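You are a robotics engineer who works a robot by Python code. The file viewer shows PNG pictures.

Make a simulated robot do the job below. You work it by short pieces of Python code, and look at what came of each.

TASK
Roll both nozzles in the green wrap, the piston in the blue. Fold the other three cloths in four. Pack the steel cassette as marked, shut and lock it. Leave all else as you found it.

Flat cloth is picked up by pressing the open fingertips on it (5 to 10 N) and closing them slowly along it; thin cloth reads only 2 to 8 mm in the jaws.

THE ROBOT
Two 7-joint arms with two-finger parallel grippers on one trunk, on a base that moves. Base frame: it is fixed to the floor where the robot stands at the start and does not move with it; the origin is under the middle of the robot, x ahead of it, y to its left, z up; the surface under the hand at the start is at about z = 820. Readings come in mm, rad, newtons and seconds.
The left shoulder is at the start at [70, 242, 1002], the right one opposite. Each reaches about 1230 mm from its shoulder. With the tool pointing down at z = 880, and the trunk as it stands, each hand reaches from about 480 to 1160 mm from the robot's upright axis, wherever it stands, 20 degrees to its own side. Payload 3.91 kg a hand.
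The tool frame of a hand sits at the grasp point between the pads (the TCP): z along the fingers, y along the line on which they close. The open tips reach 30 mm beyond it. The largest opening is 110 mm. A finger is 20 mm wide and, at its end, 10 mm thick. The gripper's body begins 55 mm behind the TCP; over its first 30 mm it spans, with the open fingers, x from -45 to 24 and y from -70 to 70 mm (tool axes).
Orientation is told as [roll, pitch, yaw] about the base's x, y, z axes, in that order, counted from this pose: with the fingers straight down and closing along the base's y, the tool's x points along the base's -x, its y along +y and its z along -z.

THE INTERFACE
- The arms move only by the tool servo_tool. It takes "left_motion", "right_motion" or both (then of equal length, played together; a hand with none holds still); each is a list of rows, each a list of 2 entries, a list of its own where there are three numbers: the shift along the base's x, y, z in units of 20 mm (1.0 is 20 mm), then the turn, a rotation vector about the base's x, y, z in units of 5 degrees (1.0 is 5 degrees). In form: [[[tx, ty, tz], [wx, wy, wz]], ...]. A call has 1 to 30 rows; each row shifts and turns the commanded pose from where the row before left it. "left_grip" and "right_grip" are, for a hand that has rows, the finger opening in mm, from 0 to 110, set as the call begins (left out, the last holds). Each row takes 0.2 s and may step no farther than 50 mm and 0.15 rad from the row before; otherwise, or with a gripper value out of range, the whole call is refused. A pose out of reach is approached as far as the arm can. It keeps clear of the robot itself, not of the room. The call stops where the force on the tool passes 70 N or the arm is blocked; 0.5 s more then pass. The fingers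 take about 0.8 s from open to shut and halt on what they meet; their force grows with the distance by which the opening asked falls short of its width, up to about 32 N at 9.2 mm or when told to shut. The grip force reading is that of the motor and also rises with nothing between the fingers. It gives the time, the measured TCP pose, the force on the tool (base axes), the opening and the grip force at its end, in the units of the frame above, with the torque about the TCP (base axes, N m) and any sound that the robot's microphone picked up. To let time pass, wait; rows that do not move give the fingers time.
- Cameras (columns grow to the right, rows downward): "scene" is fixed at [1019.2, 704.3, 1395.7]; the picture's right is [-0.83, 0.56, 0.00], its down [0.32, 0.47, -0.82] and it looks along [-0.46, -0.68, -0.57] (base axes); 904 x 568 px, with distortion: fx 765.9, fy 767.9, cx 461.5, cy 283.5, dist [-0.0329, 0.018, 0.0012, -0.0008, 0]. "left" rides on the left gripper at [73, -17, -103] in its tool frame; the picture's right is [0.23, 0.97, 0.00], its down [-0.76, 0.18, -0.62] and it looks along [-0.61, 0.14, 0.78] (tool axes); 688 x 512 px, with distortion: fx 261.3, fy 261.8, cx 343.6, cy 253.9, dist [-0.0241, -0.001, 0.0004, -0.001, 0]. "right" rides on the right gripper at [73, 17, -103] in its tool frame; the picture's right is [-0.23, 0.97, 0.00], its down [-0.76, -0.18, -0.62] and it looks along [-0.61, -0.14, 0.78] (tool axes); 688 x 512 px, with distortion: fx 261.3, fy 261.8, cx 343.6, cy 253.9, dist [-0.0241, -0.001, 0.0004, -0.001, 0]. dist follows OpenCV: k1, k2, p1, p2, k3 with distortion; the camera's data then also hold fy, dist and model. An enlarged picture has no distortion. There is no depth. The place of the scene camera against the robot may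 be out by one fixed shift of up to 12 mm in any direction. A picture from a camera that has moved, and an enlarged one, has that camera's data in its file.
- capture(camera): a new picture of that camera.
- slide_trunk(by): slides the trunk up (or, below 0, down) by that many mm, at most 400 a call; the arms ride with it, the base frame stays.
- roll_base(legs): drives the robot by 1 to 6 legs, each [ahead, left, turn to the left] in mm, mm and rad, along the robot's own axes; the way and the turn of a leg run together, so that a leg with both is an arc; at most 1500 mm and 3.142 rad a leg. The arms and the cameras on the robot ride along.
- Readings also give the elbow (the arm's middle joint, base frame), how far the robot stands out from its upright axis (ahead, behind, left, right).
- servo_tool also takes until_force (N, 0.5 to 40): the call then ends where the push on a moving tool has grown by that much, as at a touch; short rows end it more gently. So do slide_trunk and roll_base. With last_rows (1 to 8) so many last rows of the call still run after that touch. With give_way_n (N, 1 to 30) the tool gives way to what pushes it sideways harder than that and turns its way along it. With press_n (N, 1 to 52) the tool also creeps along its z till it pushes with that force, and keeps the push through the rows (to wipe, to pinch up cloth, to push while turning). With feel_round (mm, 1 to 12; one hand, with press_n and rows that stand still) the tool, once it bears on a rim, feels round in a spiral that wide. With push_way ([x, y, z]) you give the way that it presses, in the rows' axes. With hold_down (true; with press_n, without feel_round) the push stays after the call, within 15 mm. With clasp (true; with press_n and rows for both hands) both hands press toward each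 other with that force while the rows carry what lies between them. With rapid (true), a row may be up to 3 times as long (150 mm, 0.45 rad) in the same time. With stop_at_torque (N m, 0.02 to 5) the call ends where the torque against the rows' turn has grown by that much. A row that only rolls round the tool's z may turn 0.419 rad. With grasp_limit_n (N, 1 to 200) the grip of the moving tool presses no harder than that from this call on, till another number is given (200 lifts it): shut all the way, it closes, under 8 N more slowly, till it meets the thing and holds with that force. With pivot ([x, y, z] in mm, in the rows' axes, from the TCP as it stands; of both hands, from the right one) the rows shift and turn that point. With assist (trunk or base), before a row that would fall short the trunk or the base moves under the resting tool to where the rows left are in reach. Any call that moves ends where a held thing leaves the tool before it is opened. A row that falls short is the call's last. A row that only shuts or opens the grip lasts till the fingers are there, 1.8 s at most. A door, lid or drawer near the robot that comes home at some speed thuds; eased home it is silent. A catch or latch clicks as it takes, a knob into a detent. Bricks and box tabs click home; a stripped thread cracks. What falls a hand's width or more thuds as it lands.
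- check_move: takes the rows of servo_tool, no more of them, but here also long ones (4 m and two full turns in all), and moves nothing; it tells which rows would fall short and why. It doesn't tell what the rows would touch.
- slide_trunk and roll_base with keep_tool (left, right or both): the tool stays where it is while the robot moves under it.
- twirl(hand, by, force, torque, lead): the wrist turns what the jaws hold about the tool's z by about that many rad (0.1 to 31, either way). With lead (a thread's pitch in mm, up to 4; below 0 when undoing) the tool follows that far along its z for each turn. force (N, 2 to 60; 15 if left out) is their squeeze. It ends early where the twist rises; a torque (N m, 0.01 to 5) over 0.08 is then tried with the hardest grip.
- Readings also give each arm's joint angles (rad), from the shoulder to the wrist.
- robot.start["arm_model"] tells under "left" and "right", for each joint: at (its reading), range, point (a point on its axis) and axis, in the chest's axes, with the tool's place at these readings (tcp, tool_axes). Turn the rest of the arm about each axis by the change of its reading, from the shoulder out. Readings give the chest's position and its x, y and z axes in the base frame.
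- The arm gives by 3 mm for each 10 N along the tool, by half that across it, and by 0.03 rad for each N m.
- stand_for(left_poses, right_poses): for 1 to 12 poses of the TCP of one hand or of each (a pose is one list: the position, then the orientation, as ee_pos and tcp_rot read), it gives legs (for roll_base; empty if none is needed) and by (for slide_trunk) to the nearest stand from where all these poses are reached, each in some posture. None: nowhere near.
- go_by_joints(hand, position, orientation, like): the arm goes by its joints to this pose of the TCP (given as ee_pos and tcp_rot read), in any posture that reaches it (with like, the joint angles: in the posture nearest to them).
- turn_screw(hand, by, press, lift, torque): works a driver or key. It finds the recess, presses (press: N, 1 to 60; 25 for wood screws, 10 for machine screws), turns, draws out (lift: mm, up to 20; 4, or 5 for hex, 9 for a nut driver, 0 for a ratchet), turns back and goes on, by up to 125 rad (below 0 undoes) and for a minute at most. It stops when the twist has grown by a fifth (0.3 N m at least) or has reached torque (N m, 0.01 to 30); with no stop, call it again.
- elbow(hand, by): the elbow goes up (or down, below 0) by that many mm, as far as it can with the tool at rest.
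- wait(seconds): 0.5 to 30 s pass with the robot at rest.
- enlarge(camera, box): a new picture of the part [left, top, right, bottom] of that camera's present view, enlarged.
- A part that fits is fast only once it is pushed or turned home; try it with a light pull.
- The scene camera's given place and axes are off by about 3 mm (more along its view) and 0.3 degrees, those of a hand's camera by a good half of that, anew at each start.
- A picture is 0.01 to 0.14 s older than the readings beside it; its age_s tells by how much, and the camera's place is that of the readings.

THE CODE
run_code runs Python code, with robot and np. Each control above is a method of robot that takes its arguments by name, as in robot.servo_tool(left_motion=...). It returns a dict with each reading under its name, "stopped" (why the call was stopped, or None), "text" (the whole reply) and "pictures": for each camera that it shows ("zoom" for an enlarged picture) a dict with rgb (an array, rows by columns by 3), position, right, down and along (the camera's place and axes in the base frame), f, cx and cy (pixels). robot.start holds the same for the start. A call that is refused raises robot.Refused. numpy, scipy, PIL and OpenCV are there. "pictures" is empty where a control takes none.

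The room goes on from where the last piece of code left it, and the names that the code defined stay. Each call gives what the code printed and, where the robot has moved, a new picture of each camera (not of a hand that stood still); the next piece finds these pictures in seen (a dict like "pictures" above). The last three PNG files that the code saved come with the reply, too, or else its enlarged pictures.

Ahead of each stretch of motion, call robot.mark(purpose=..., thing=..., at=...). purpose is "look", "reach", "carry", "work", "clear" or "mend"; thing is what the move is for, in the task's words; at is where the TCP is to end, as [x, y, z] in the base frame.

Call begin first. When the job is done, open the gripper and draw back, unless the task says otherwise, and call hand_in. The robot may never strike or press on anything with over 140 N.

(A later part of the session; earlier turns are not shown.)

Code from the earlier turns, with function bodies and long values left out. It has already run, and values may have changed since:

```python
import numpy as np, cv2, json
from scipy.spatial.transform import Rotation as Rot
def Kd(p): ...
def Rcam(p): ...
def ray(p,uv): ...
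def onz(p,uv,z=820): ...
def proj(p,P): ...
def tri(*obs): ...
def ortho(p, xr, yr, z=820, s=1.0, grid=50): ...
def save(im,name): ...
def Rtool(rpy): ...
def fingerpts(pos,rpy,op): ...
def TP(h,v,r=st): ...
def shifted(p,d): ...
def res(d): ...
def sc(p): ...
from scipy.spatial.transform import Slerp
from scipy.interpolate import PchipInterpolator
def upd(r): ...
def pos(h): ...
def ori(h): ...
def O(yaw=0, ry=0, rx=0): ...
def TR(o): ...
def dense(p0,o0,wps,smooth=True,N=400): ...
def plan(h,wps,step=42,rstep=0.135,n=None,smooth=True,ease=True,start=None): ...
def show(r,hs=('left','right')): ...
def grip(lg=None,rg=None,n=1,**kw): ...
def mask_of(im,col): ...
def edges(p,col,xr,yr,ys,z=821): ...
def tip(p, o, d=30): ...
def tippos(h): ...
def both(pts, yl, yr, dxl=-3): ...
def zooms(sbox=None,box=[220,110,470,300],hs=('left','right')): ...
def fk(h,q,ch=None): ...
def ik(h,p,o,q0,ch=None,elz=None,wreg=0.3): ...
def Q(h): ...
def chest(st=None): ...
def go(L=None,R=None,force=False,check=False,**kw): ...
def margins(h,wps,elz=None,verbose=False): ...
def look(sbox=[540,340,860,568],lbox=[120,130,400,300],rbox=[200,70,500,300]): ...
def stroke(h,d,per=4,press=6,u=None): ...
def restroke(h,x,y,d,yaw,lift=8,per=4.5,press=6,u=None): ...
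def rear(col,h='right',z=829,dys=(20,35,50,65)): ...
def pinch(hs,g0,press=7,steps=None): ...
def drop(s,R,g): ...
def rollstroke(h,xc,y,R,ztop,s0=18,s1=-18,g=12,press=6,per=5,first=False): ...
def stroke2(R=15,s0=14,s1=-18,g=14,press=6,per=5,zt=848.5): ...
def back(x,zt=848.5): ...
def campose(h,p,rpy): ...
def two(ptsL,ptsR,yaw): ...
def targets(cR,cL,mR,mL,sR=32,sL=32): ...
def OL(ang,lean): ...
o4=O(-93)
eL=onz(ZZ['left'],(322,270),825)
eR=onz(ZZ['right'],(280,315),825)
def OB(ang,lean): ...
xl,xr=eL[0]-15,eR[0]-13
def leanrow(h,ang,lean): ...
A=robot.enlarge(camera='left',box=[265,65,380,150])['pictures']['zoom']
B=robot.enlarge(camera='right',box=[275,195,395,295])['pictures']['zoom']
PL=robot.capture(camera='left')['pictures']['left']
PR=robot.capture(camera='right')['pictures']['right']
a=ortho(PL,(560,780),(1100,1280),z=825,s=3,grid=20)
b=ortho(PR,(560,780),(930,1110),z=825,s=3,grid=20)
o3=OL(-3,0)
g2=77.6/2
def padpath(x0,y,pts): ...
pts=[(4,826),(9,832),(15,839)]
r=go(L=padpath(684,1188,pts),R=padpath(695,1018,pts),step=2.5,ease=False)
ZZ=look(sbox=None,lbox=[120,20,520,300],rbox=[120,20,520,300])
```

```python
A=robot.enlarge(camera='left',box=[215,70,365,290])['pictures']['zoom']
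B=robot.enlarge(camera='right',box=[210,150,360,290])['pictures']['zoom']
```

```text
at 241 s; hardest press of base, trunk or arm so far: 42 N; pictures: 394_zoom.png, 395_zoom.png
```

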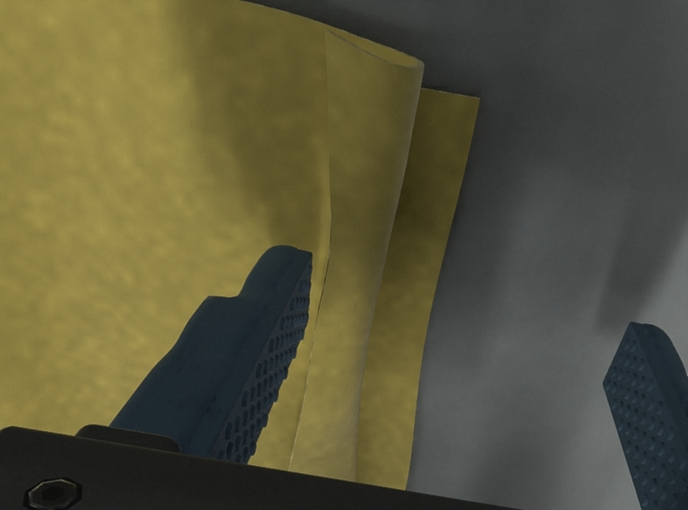

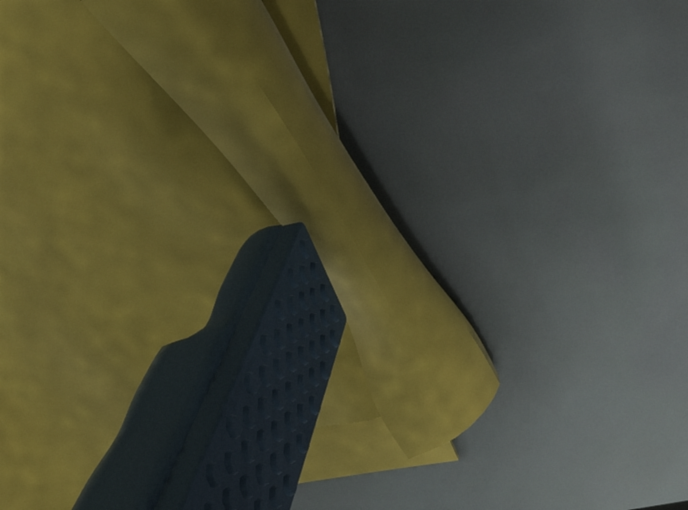

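```python
print('L edge',onz(A,(330,215),824).round(1),'L fold',onz(A,(392,215),828).round(1),'base',onz(A,(447,230),821.6).round(1))
print('R edge',onz(B,(283,224),824).round(1),'R fold',onz(B,(392,224),829).round(1),'base corner',onz(B,(458,460),821.6).round(1))
robot.mark(purpose='mend',thing='hem of the yellow cloth',at=[703,1014,853])
o3=OL(-3,0.5)
r=go(L=[([712,1194,872],o3),([703,1195,866],o3)],R=[([720,1012,874],o3),([707,1010,868],o3)],lg=42,rg=42,step=12,quiet=True)
r=go(L=[([703,1195,855],o3)],R=[([707,1010,855],o3)],step=7,quiet=True)
r=pinch(('left','right'),42,press=3,steps=[32,22,12])
ZZ=look(sbox=None,lbox=[200,60,500,300],rbox=[200,60,500,300])
```

```text
L edge [ 700.6 1205.5  824. ] L fold [ 716.  1209.6  828. ] base [ 729.8 1205.9  821.6]
R edge [ 700.3 1022.7  824. ] R fold [ 720.6 1019.8  829. ] base corner [709.7 957.9 821.6]
t 244.5 stopped: None {}
  left [702.7, 1194.8, 853.3] [ -0.4   0.2 -93.1] F [-0.2, -0.6, 2.9] op 41.7 gf 0.0 q [1.895, 0.546, -1.901, 1.782, 1.808, -1.368, -0.48]
  right [707.8, 1009.7, 851.9] [ -0.7   0.2 -93.3] F [-1.0, -0.9, 3.8] op 41.6 gf 0.1 q [1.943, 0.648, -1.97, 1.813, -1.314, 1.34, -0.417]
t 251.6 stopped: None {}
  left [702.4, 1195.0, 853.2] [ -0.4  -0.2 -93.2] F [-1.2, -0.3, 4.5] op 0.0 gf 25.2 q [1.892, 0.552, -1.894, 1.784, 1.808, -1.367, -0.482]
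  right [707.3, 1010.1, 852.4] [ -1.    0.2 -93.3] F [-1.0, -0.3, 2.1] op 2.4 gf 32.1 q [1.941, 0.648, -1.965, 1.812, -1.312, 1.347, -0.417]
at 252 s; hardest press of base, trunk or arm so far: 42 N; pictures: scene, right, left, 405_zoom.png, 406_zoom.png
```

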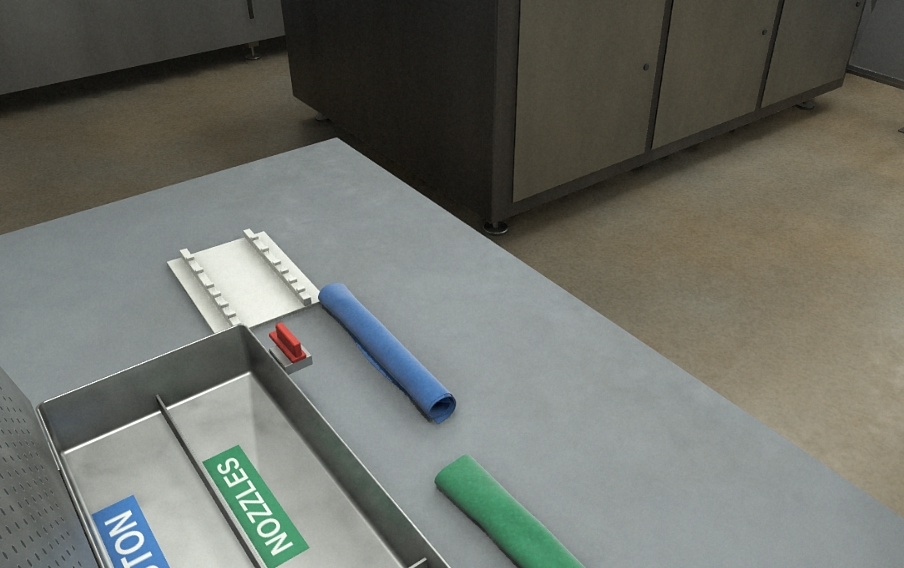

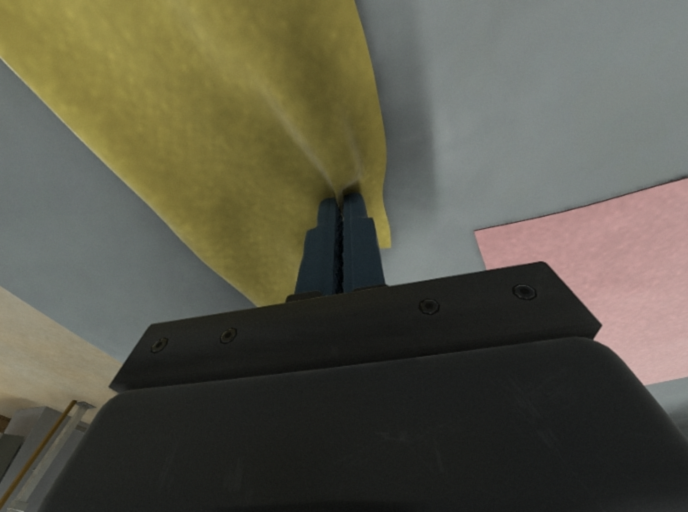

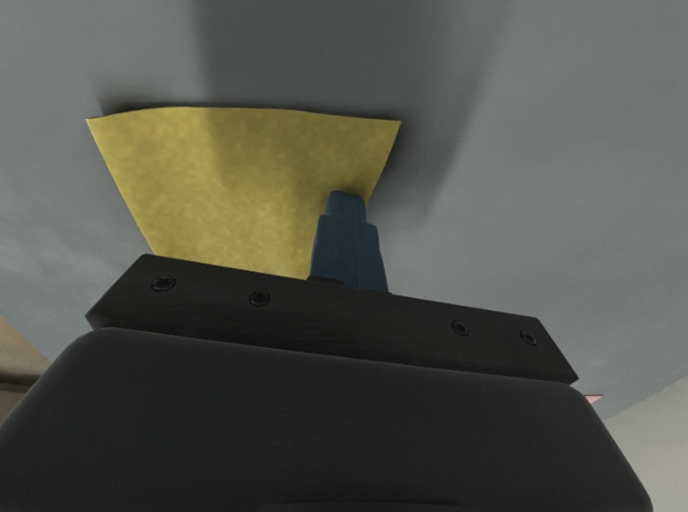

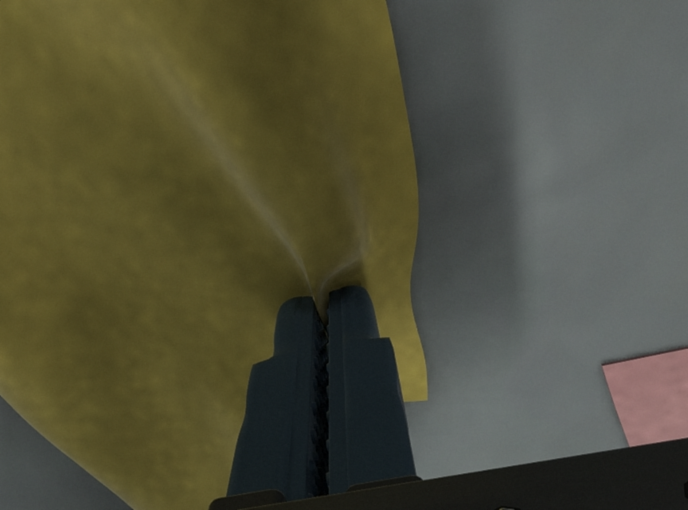

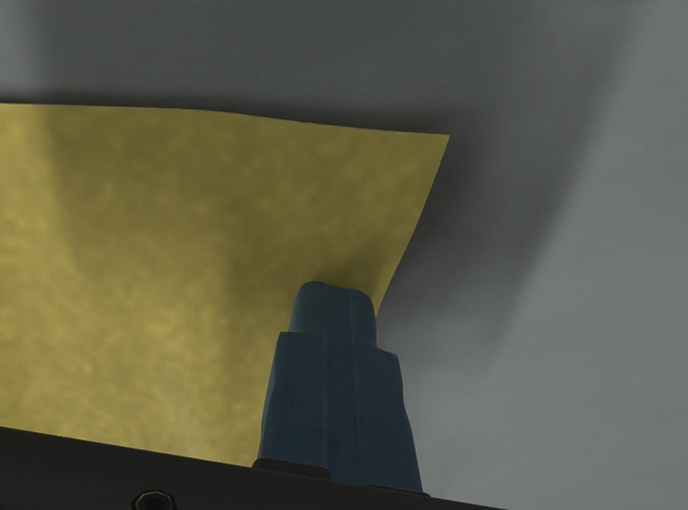

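```python
def maps(xr,yL,yR,z=823,s=3,name='o1.png'):
    global PL,PR
    PL=robot.capture(camera='left')['pictures']['left'];PR=robot.capture(camera='right')['pictures']['right']
    save(np.hstack([ortho(PL,xr,yL,z=z,s=s,grid=20),ortho(PR,xr,yR,z=z,s=s,grid=20)]),name)
maps((540,780),(1100,1280),(930,1110))
A=robot.enlarge(camera='left',box=[70,70,420,200])['pictures']['zoom'];save(A['rgb'],'a.png')
B=robot.enlarge(camera='right',box=[220,150,420,320])['pictures']['zoom'];save(B['rgb'],'b.png')
```

```text
at 252 s; hardest press of base, trunk or arm so far: 42 N; pictures: o1.png, a.png, b.png
```

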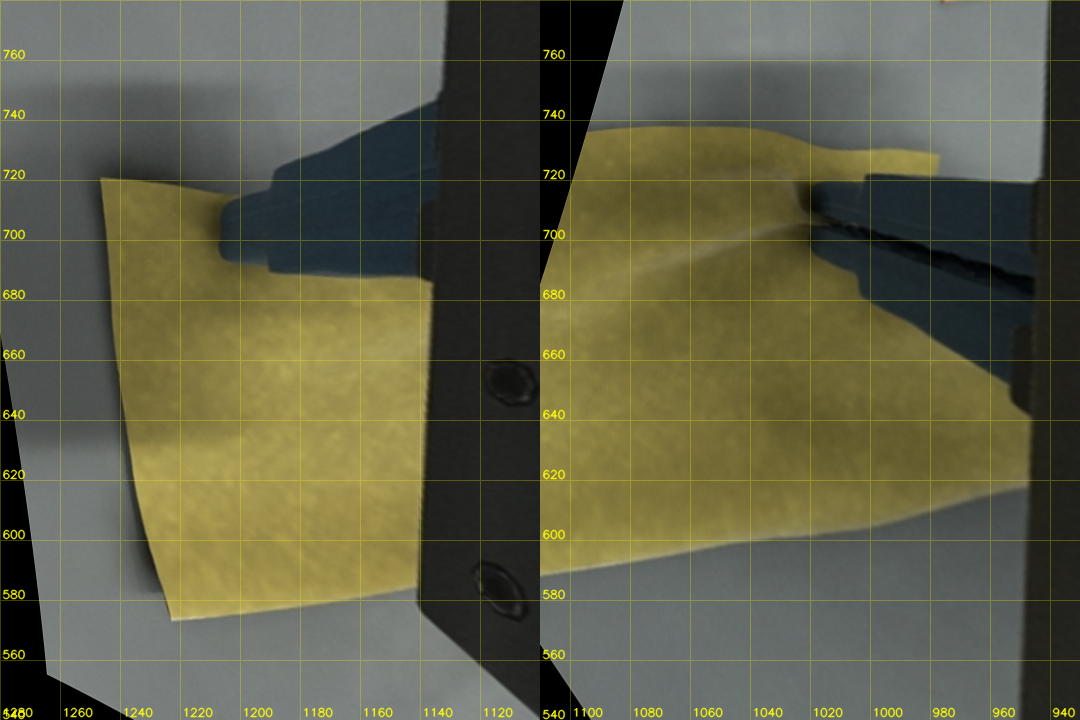

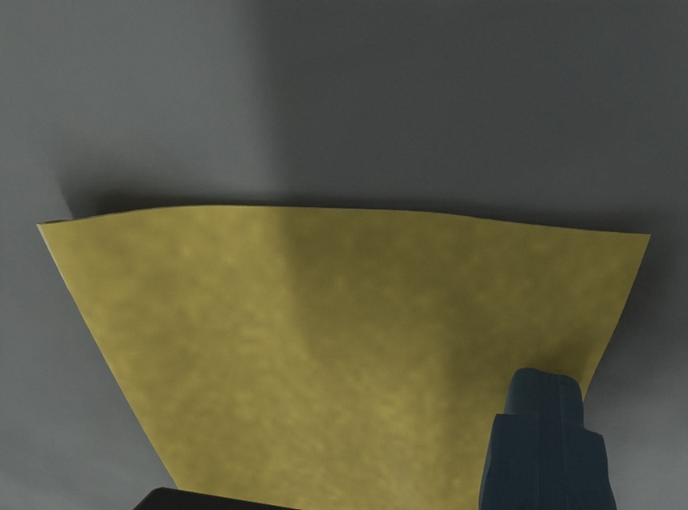

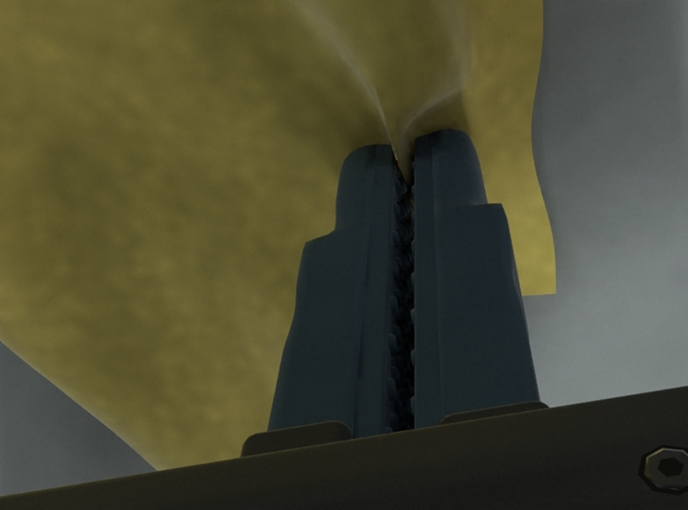

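```python
robot.mark(purpose='mend',thing='skew of the yellow cloth',at=[695,1009,885])
r=go(L=[([702,1197,885],o3),([690,1235,985],o3)],R=[([705,1010,870],o3),([696,1008,888],o3)],lg=60,step=25)
maps((540,780),(1060,1280),(930,1110))
B=robot.enlarge(camera='right',box=[220,130,440,320])['pictures']['zoom'];save(B['rgb'],'b.png')
```

```text
t 253.5 stopped: None {}
  left [690.3, 1235.3, 983.8] [ -0.4   0.  -92.9] F [0.0, 0.7, 0.1] op 59.6 gf 0.2 q [2.025, 0.623, -1.824, 1.784, 1.929, -1.517, -0.538]
  right [697.0, 1008.0, 887.4] [ -0.2  -0.3 -92.8] F [-0.5, -0.2, -0.2] op 2.4 gf 31.7 q [1.981, 0.661, -1.944, 1.838, -1.295, 1.386, -0.414]
at 253 s; hardest press of base, trunk or arm so far: 42 N; pictures: scene, right, left, o1.png, b.png
```

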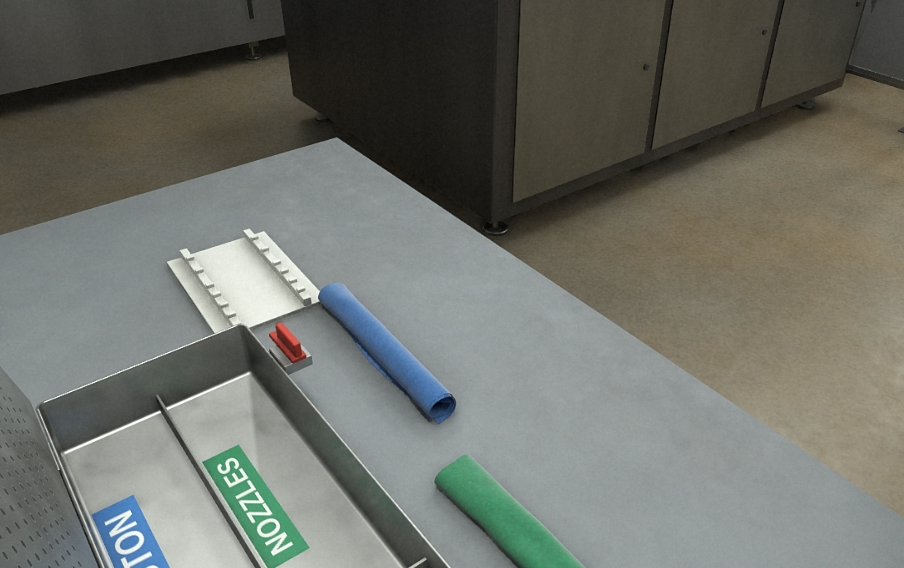

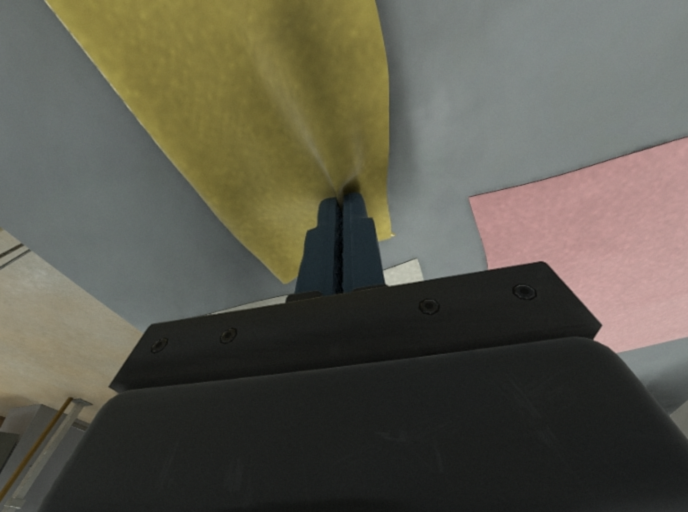

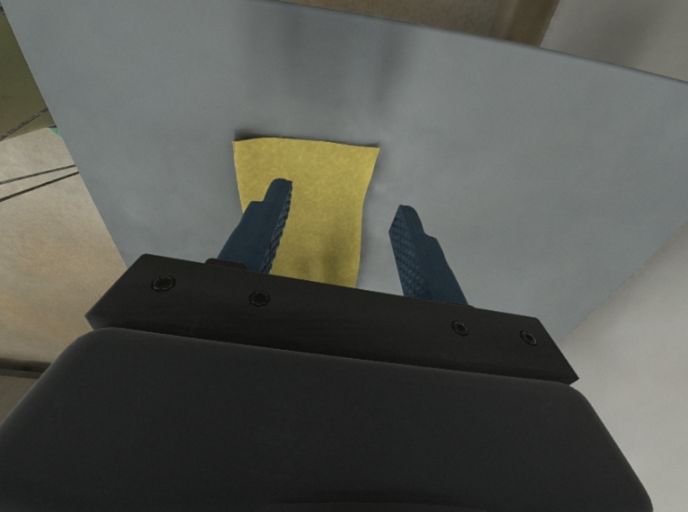

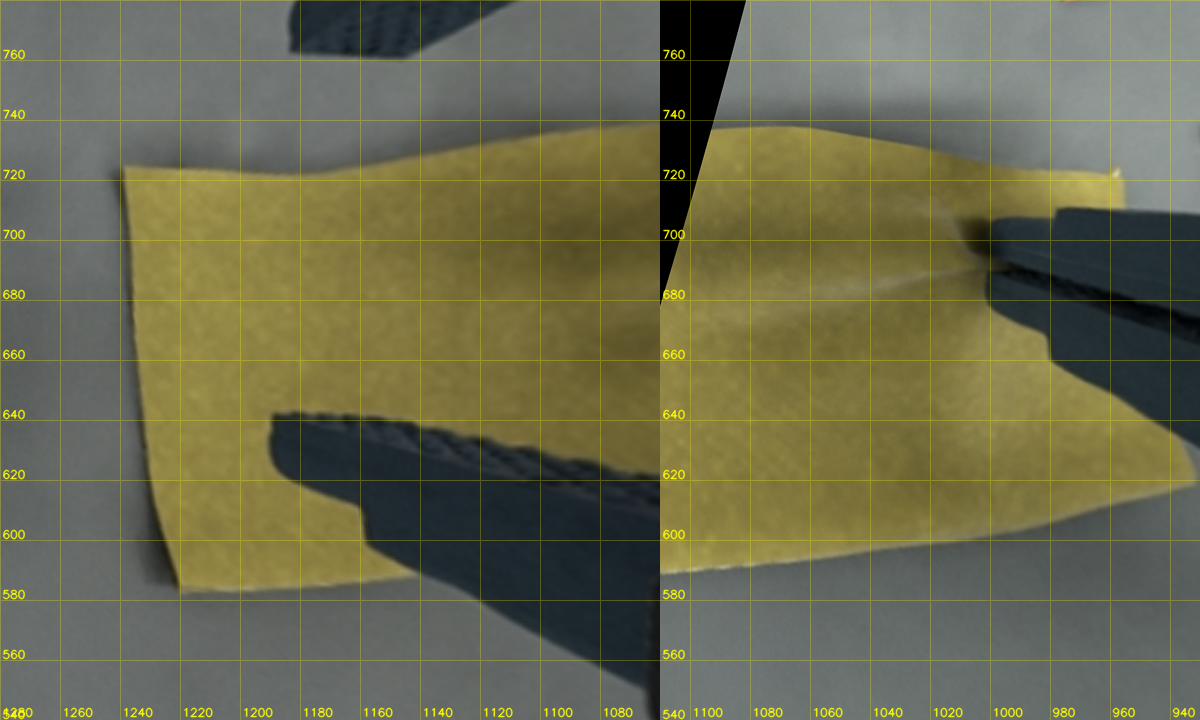

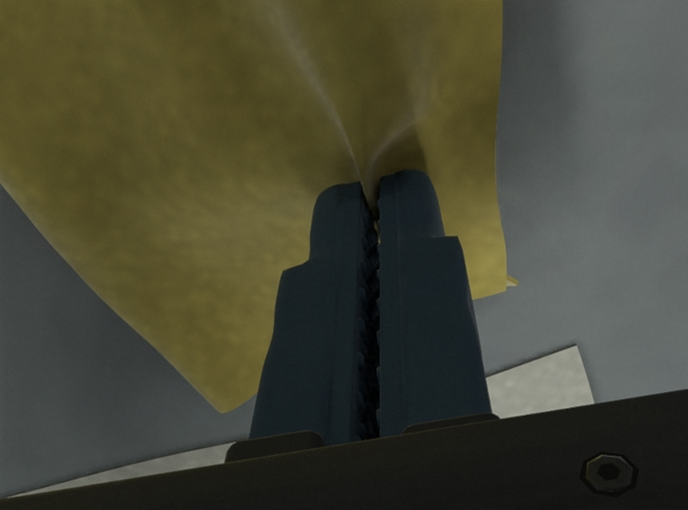

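```python
robot.mark(purpose='mend',thing='pin the yellow cloth',at=[705,1222,853])
op=O(-93,0,-12)
r=go(L=[tip([703,1218,870],op),tip([705,1216,828],op)],lg=16,step=30,quiet=True)
r=grip(lg=16,n=3,press_n=8,hold_down=True)
robot.mark(purpose='mend',thing='skew of the yellow cloth',at=[690,992,880])
o2=OL(0,0)
Rp=[tip(p,o2) for p in [(645,1025,912),(606,1050,930),(583,1054,905),(572,1058,884)]]
go(R=Rp,check=True)
r=go(R=Rp,step=14)
ZZ=look(sbox=None,lbox=[60,60,500,300],rbox=[100,20,600,300])
```

```text
t 256.0 stopped: None {}
  left [704.6, 1220.9, 854.0] [  0.5 -11.6 -93. ] F [1.5, 0.2, 8.7] op 15.5 gf 0.2 q [1.841, 0.665, -1.838, 1.812, 1.847, -1.246, -0.559]
CHECK every row is in reach {'right': ((0.4, 6), 0.0, 1122)}
t 259.4 stopped: None {}
  right [572.6, 1057.7, 914.1] [ -0.4   0.2 -90.3] F [-0.4, -0.4, 0.1] op 2.2 gf 32.4 q [2.046, 0.661, -1.899, 2.089, -1.258, 1.37, -0.213]
at 260 s; hardest press of base, trunk or arm so far: 42 N; pictures: scene, right, left, 424_zoom.png, 425_zoom.png
```

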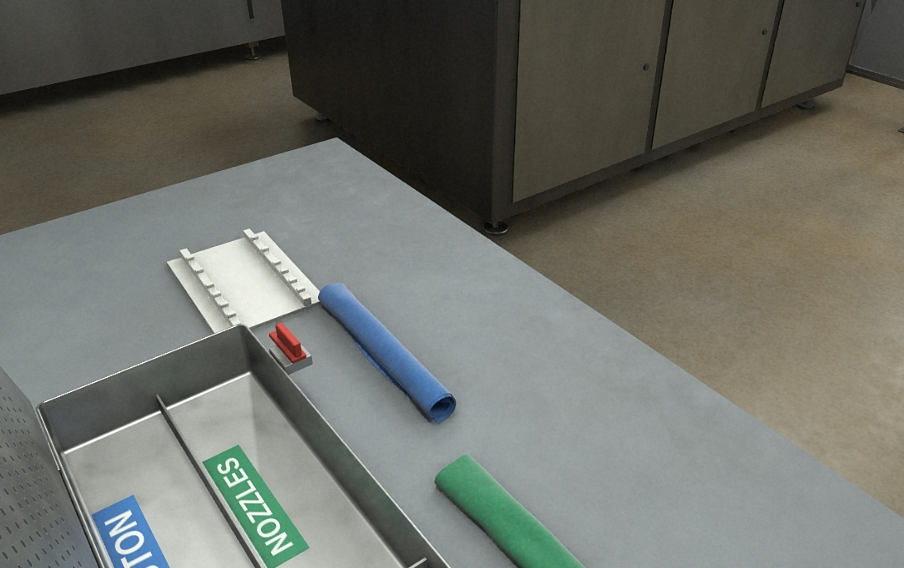

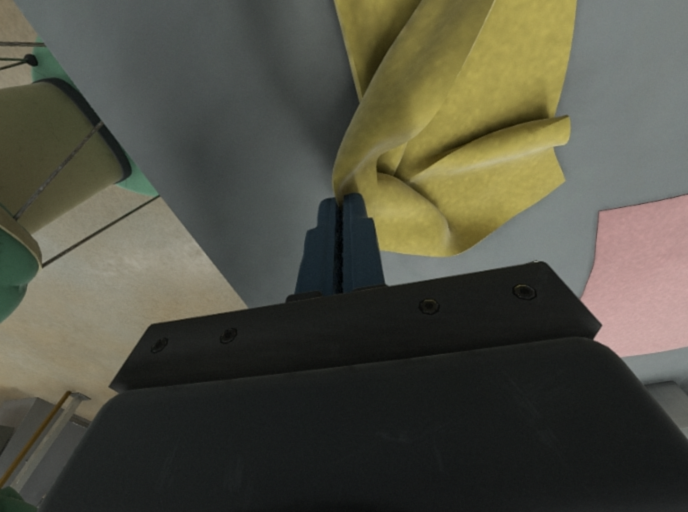

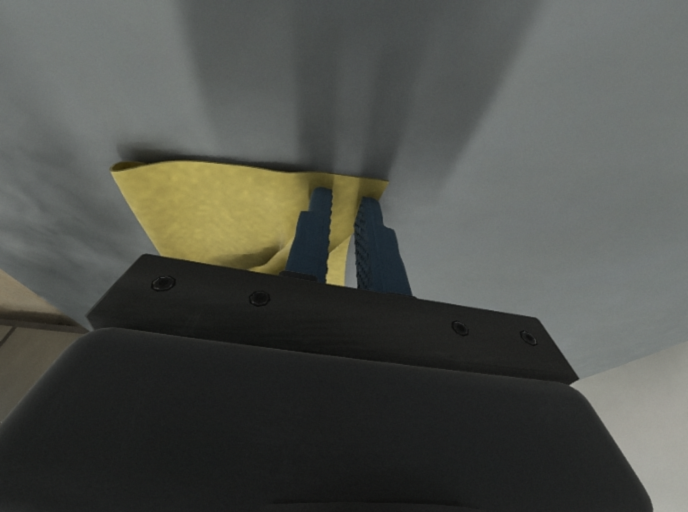

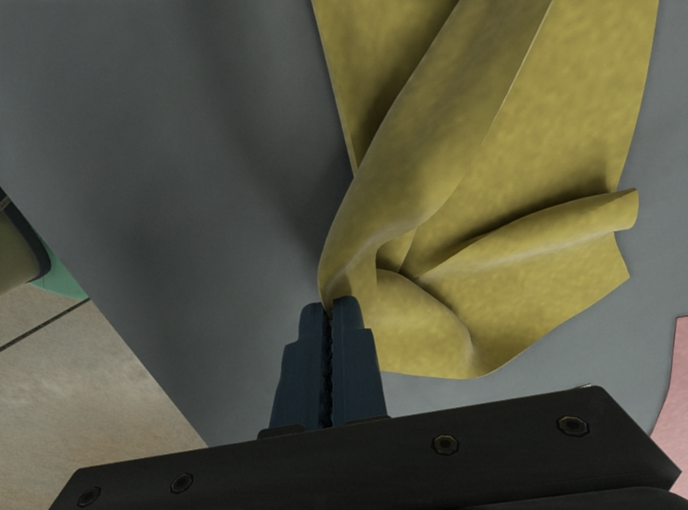

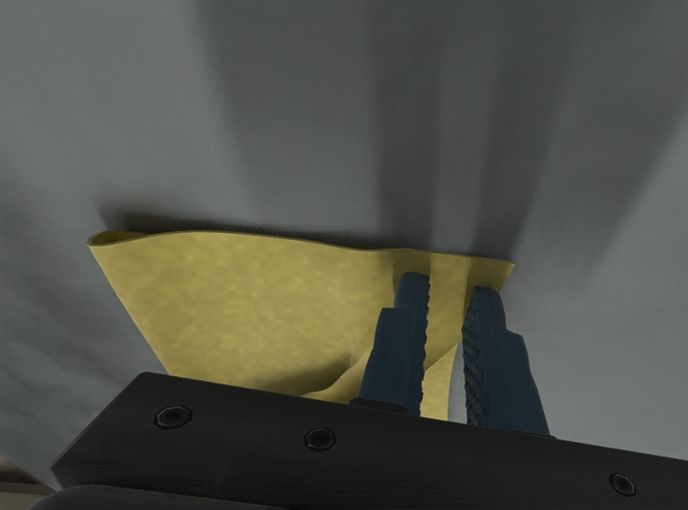

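```python
print(onz(ZZ['right'],(629,277),821.6))
robot.mark(purpose='mend',thing='corner of the yellow cloth',at=[720,1010,930])
r=go(L=[([706,1222,900],op)],step=20,quiet=True)
Lp=[([730,1130,950],O(-90)),([715,1010,940],O(-90))];Rp=[tip([535,1020,895],O(-70)),tip([505,975,890],O(-45))]
go(L=Lp,R=Rp,check=True)
r=go(L=Lp,R=Rp,lg=48,step=25)
maps((440,800),(900,1120),(860,1080),s=2.5)
```

```text
[ 741.92588446 1011.62677281  821.6       ]
CHECK every row is in reach {'left': ((0.42, 6), 0.0, 1122), 'right': ((0.24, 4), 0.0, 1122)}
t 265.0 stopped: None {}
  left [714.9, 1011.1, 940.8] [  0.1  -0.1 -90.1] F [0.1, 0.5, 0.0] op 47.6 gf 0.0 q [1.941, 0.241, -1.801, 1.55, 1.925, -1.442, -0.347]
  right [504.5, 973.2, 920.1] [  0.3   0.1 -45. ] F [0.0, 0.1, 0.1] op 2.4 gf 31.9 q [2.035, 0.878, -1.833, 2.281, -1.293, 1.456, -0.988]
at 265 s; hardest press of base, trunk or arm so far: 42 N; pictures: scene, right, left, o1.png
```

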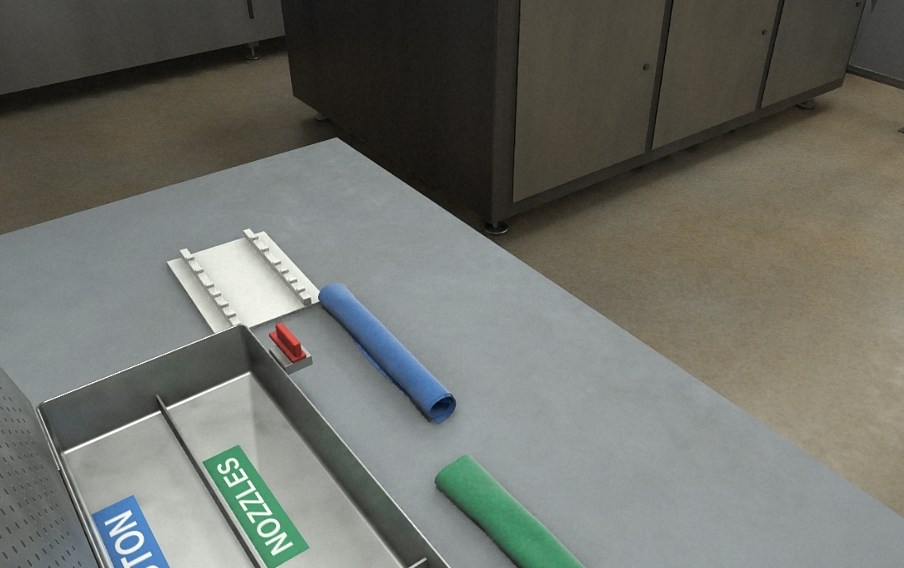

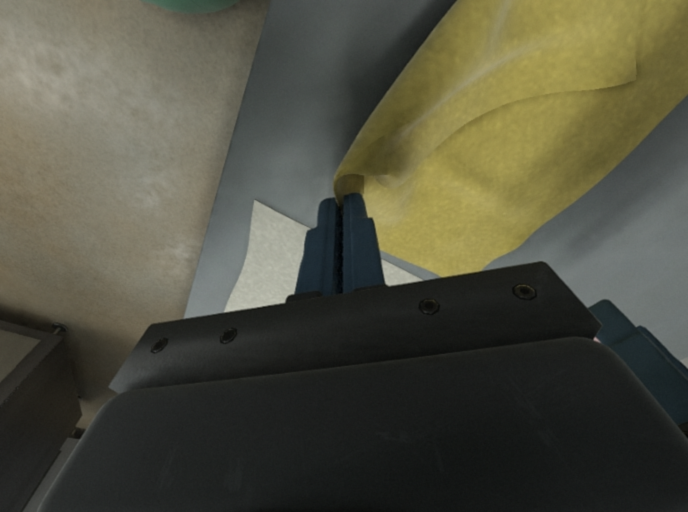

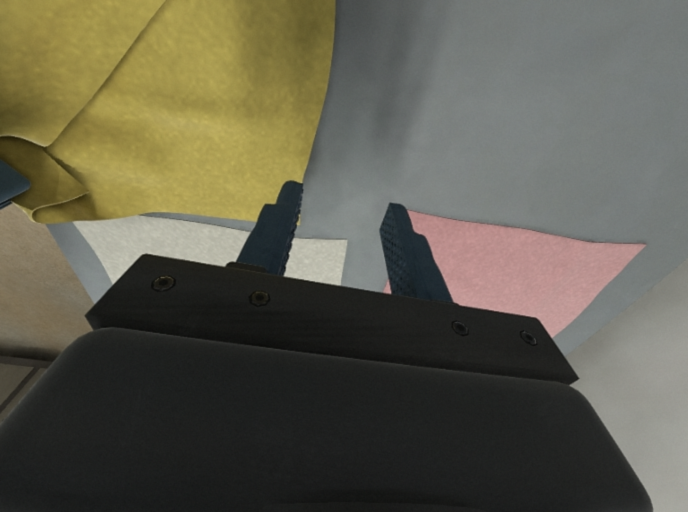

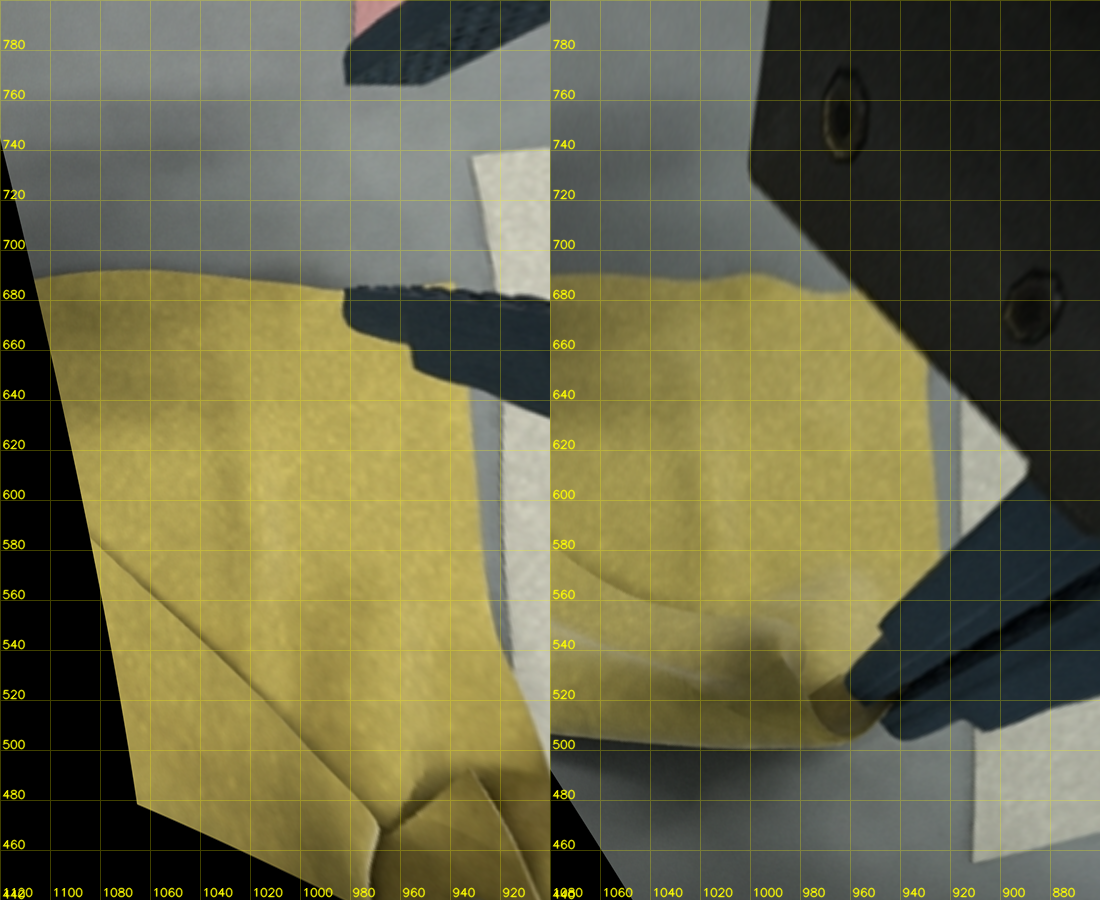

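```python
robot.mark(purpose='mend',thing='corner of the yellow cloth',at=[655,953,852])
Lp=[([668,968,890],O(-88)),([655,953,866],O(-88)),([655,953,854.5],O(-88))]
go(L=Lp,check=True)
r=go(L=Lp,lg=50,step=16)
r=pinch(('left',),50,press=9,steps=[42,34,26,18,10])
ZZ=look(sbox=None,lbox=[150,60,500,300],rbox=None)
```

```text
CHECK every row is in reach {'left': ((0.45, 6), 0.0, 1122)}
t 267.2 stopped: None {}
  left [655.4, 952.9, 854.6] [ -0.1   0.3 -87.9] F [0.1, 0.4, -0.2] op 50.5 gf 0.1 q [1.885, 0.161, -1.852, 1.641, 1.864, -1.332, -0.15]
t 268.5 stopped: None {}
  left [654.9, 953.0, 852.1] [  0.1  -0.1 -87.9] F [-0.5, -0.5, 8.8] op 49.6 gf 0.0 q [1.878, 0.162, -1.85, 1.644, 1.857, -1.326, -0.148]
t 277.1 stopped: None {}
  left [655.1, 953.1, 852.1] [ -0.1   0.  -87.7] F [0.6, 0.5, 8.7] op 2.8 gf 8.9 q [1.874, 0.164, -1.845, 1.642, 1.855, -1.332, -0.147]
at 277 s; hardest press of base, trunk or arm so far: 42 N; pictures: scene, left, 445_zoom.png
```

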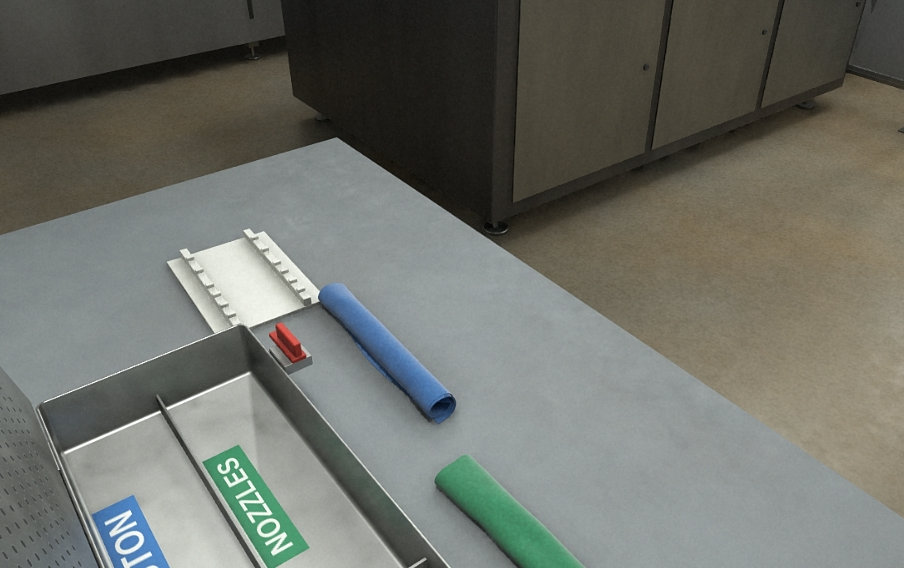

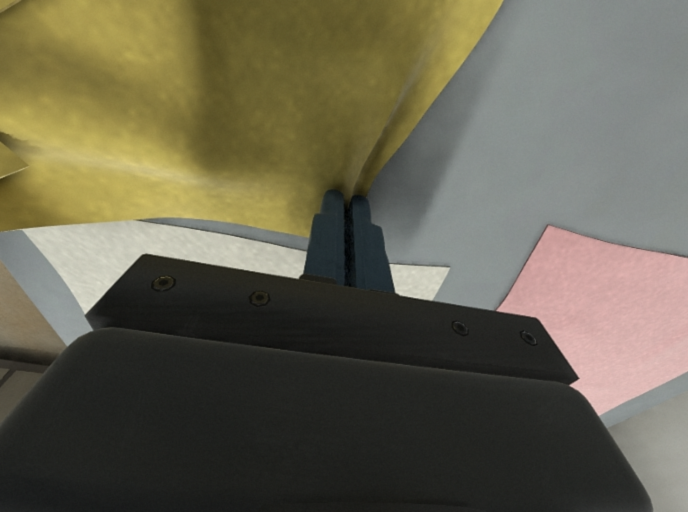

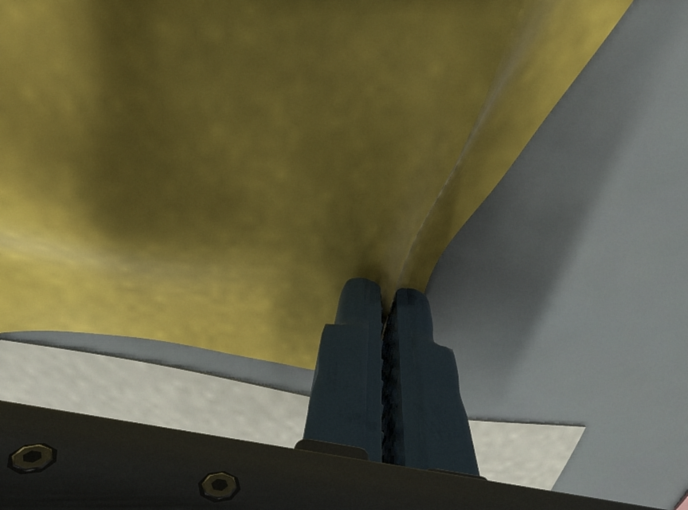

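```python
robot.mark(purpose='mend',thing='hang the yellow cloth',at=[520,1215,1128])
def pair(c,az,d,z,yl,yr,dz=0):
    u=np.array([np.cos(np.radians(az)),np.sin(np.radians(az)),0]);c=np.array([c[0],c[1],z],float)
    return (c+u*d/2-[0,0,dz/2],O(yl)),(c-u*d/2+[0,0,dz/2],O(yr))
K=[pair((585,990),-3,160,935,-86,-55,40),pair((585,1050),22,172,1030,-66,-85,20),pair((560,1100),58,178,1100,-32,-120,0),pair((520,1125),90,178,1128,0,-160,0)]
Lp=[k[0] for k in K];Rp=[k[1] for k in K]
go(L=Lp,R=Rp,check=True)
```

```text
CHECK every row is in reach {'left': ((0.07, 6), 0.0, 1123), 'right': ((0.07, 6), 0.0, 1123)}
at 277 s; hardest press of base, trunk or arm so far: 42 N; pictures: scene
```

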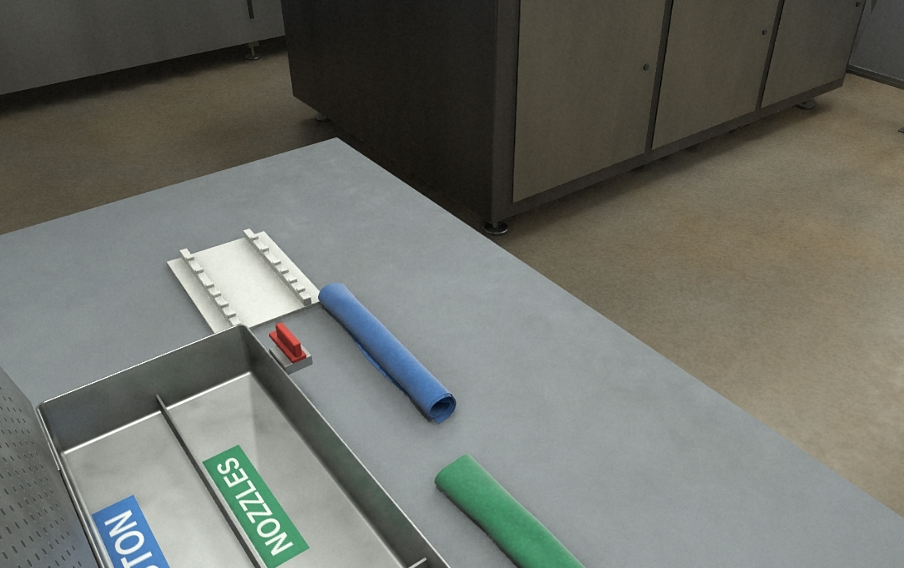

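```python
def plan_sync(W,step=42,rstep=0.135,ease=True,N=400):
    P={h:np.array([pos(h)]+[np.array(w[0],float) for w in v]) for h,v in W.items()}
    Qs={}
    for h,v in W.items():
        q=[ori(h)]
        for w in v: q.append(w[1] if w[1] is not None else q[-1])
        Qs[h]=q
    k=len(next(iter(P.values())))
    seg=[max([max(np.linalg.norm(P[h][i+1]-P[h][i]),(Qs[h][i+1]*Qs[h][i].inv()).magnitude()*330) for h in W]+[1e-3]) for i in range(k-1)]
    s=np.r_[0,np.cumsum(seg)];t=np.linspace(0,s[-1],N)
    FX={h:PchipInterpolator(s,P[h]) for h in W};FR={h:Slerp(s,Rot.concatenate(Qs[h])) for h in W}
    c=np.zeros(N-1)
    for h in W:
        X=FX[h](t);R=FR[h](np.clip(t,0,s[-1]))
        c=np.maximum(c,np.maximum(np.linalg.norm(np.diff(X,axis=0),axis=1)/step,(R[1:]*R[:-1].inv()).magnitude()/rstep))
    c=np.r_[0,np.cumsum(c+1e-9)];m=max(1,int(np.ceil(c[-1]-1e-6))+(1 if ease and c[-1]>2 else 0))
    w=np.ones(m)
    if ease and m>3: w[0]=w[-1]=0.5
    tt=np.clip(np.interp(np.r_[0,np.cumsum(w)]/w.sum()*c[-1],c,t),0,s[-1]);out={};XX={}
    for h in W:
        X=FX[h](tt);R=FR[h](tt);XX[h]=X
        out[h]=[[((X[i+1]-X[i])/20).tolist(),(np.degrees((R[i+1]*R[i].inv()).as_rotvec())/5).tolist()] for i in range(m)]
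    return out,XX
def go2(L,R,lg=None,rg=None,step=42,rstep=0.135,ease=True,dmax=None,quiet=False,**kw):
    W={'left':L,'right':R};rows,XX=plan_sync(W,step,rstep,ease);m=len(rows['left'])
    d=np.linalg.norm(XX['left']-XX['right'],axis=1)
    if dmax: assert d.max()<=dmax,d.max()
    cr=rows if m<=30 else plan_sync(W,step*m/27,rstep*m/27,ease)[0]
    c=robot.check_move(left_motion=cr['left'],right_motion=cr['right'])
    M={h:margins(h,w) for h,w in W.items()}
    if 'every row is in reach' not in c['text'] or any(x[0][0]<0.05 or x[1]>2 or x[2]<985 for x in M.values()):
        print(c['text'],M);raise RuntimeError('gate')
    for i in range(0,m,30):
        a={h+'_motion':v[i:i+30] for h,v in rows.items()}
        if lg is not None: a['left_grip']=lg
        if rg is not None: a['right_grip']=rg
        r=upd(robot.servo_tool(**a,**kw))
        if r['stopped']: break
    if not quiet or r['stopped']: show(r)
    el={h:r[h+'_elbow'][2] for h in M}
    if min(el.values())<1000 or 'leant' in r['text'] or 'out of reach' in r['text']: print('NOTE',el,r['text'])
    return r
r=go2(Lp,Rp,step=30,rstep=0.1,dmax=184)
```

```text
t 282.7 stopped: None {}
  left [520.0, 1213.6, 1124.2] [ 0.3  0.3 -0.4] F [-0.1, -1.3, -0.2] op 2.7 gf 9.3 q [2.416, 0.648, -1.909, 2.019, 2.244, -1.499, 1.204]
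  right [519.0, 1036.5, 1128.2] [  -0.2    0.  -159.7] F [-0.7, 1.2, -0.6] op 2.2 gf 31.7 q [2.473, 0.668, -1.967, 2.035, -0.873, 1.477, 0.857]
at 283 s; hardest press of base, trunk or arm so far: 42 N; pictures: scene, right, left
```

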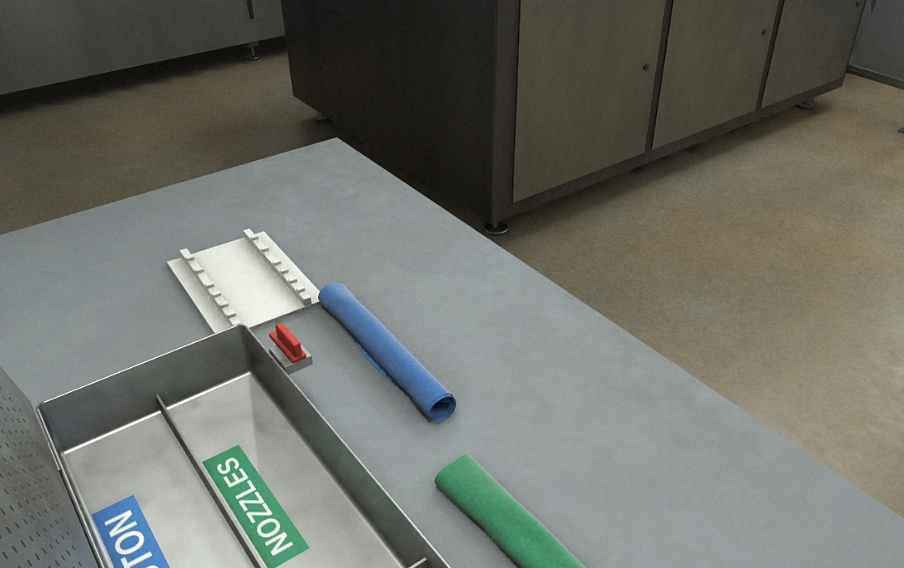

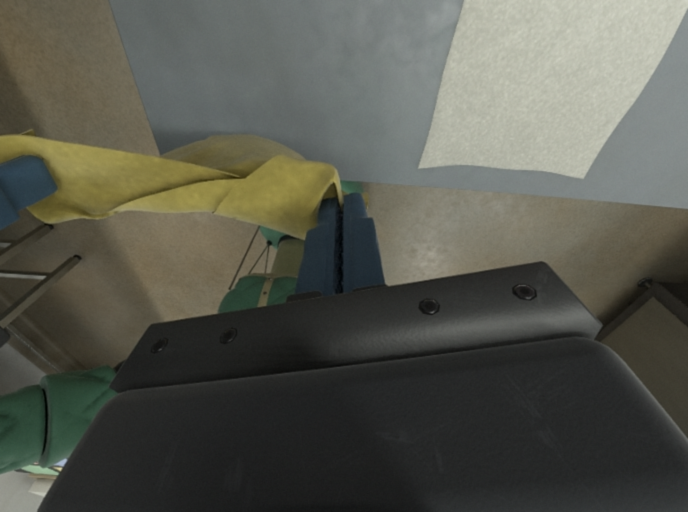

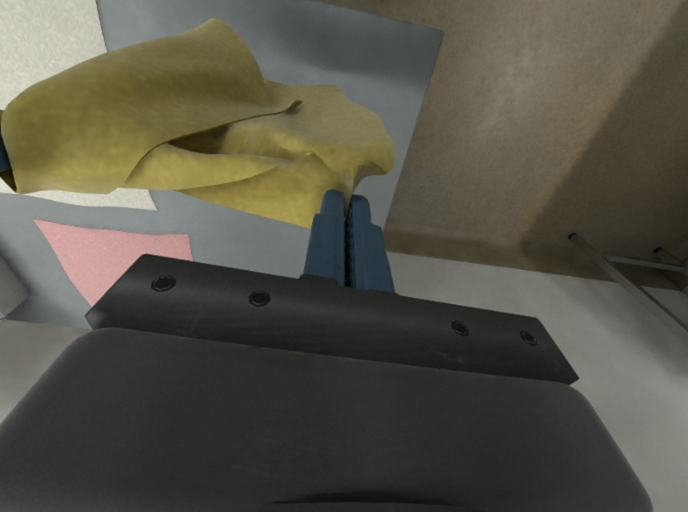

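```python
A=robot.enlarge(camera='left',box=[0,0,420,260])['pictures']['zoom']
B=robot.enlarge(camera='right',box=[0,90,400,290])['pictures']['zoom']
```

```text
at 284 s; hardest press of base, trunk or arm so far: 42 N; pictures: 452_zoom.png, 453_zoom.png
```

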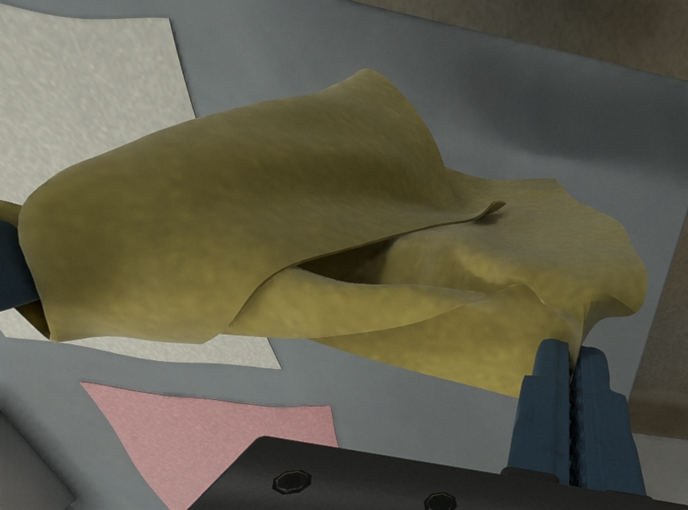

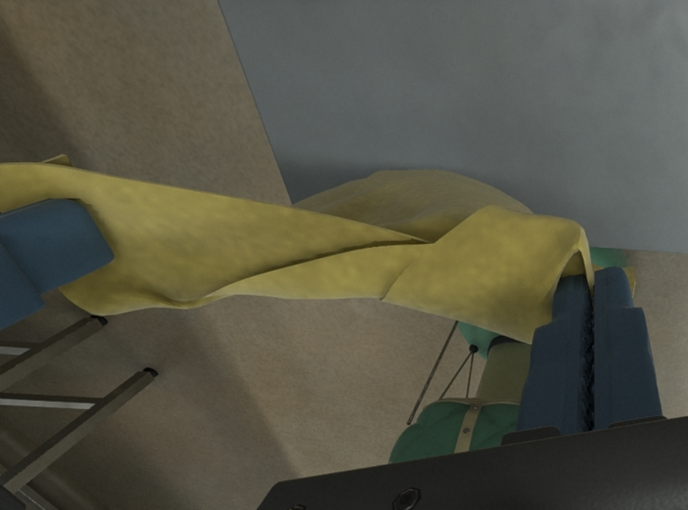

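```python
pl=pos('left');pr=pos('right')
robot.mark(purpose='mend',thing='untwist the yellow cloth',at=pr.tolist())
Lp=[(pl+[0,-1,1],O(0)),(pl+[0,-1,2],O(0)),(pl+[0,0,3],O(0))]
Rp=[(pr+[0,1,0],O(-92)),(pr+[0,1,0],O(-24)),(pr+[0,0,0],O(45))]
r=go2(Lp,Rp,step=30,rstep=0.14,dmax=184)
A=robot.enlarge(camera='left',box=[0,0,480,280])['pictures']['zoom']
B=robot.enlarge(camera='right',box=[200,0,688,300])['pictures']['zoom']
```

```text
t 289.2 stopped: None {}
  left [519.5, 1213.5, 1127.0] [-0.1 -0.1  0.1] F [-0.2, -2.1, -0.5] op 2.7 gf 9.3 q [2.419, 0.651, -1.906, 2.023, 2.244, -1.496, 1.215]
  right [518.9, 1036.9, 1127.8] [ 0.4 -0.3 44.7] F [-0.6, 2.0, -0.2] op 2.2 gf 32.3 q [1.977, 0.709, -1.375, 2.039, -1.08, 1.813, -2.478]
at 290 s; hardest press of base, trunk or arm so far: 42 N; pictures: scene, right, 456_zoom.png, 457_zoom.png
```

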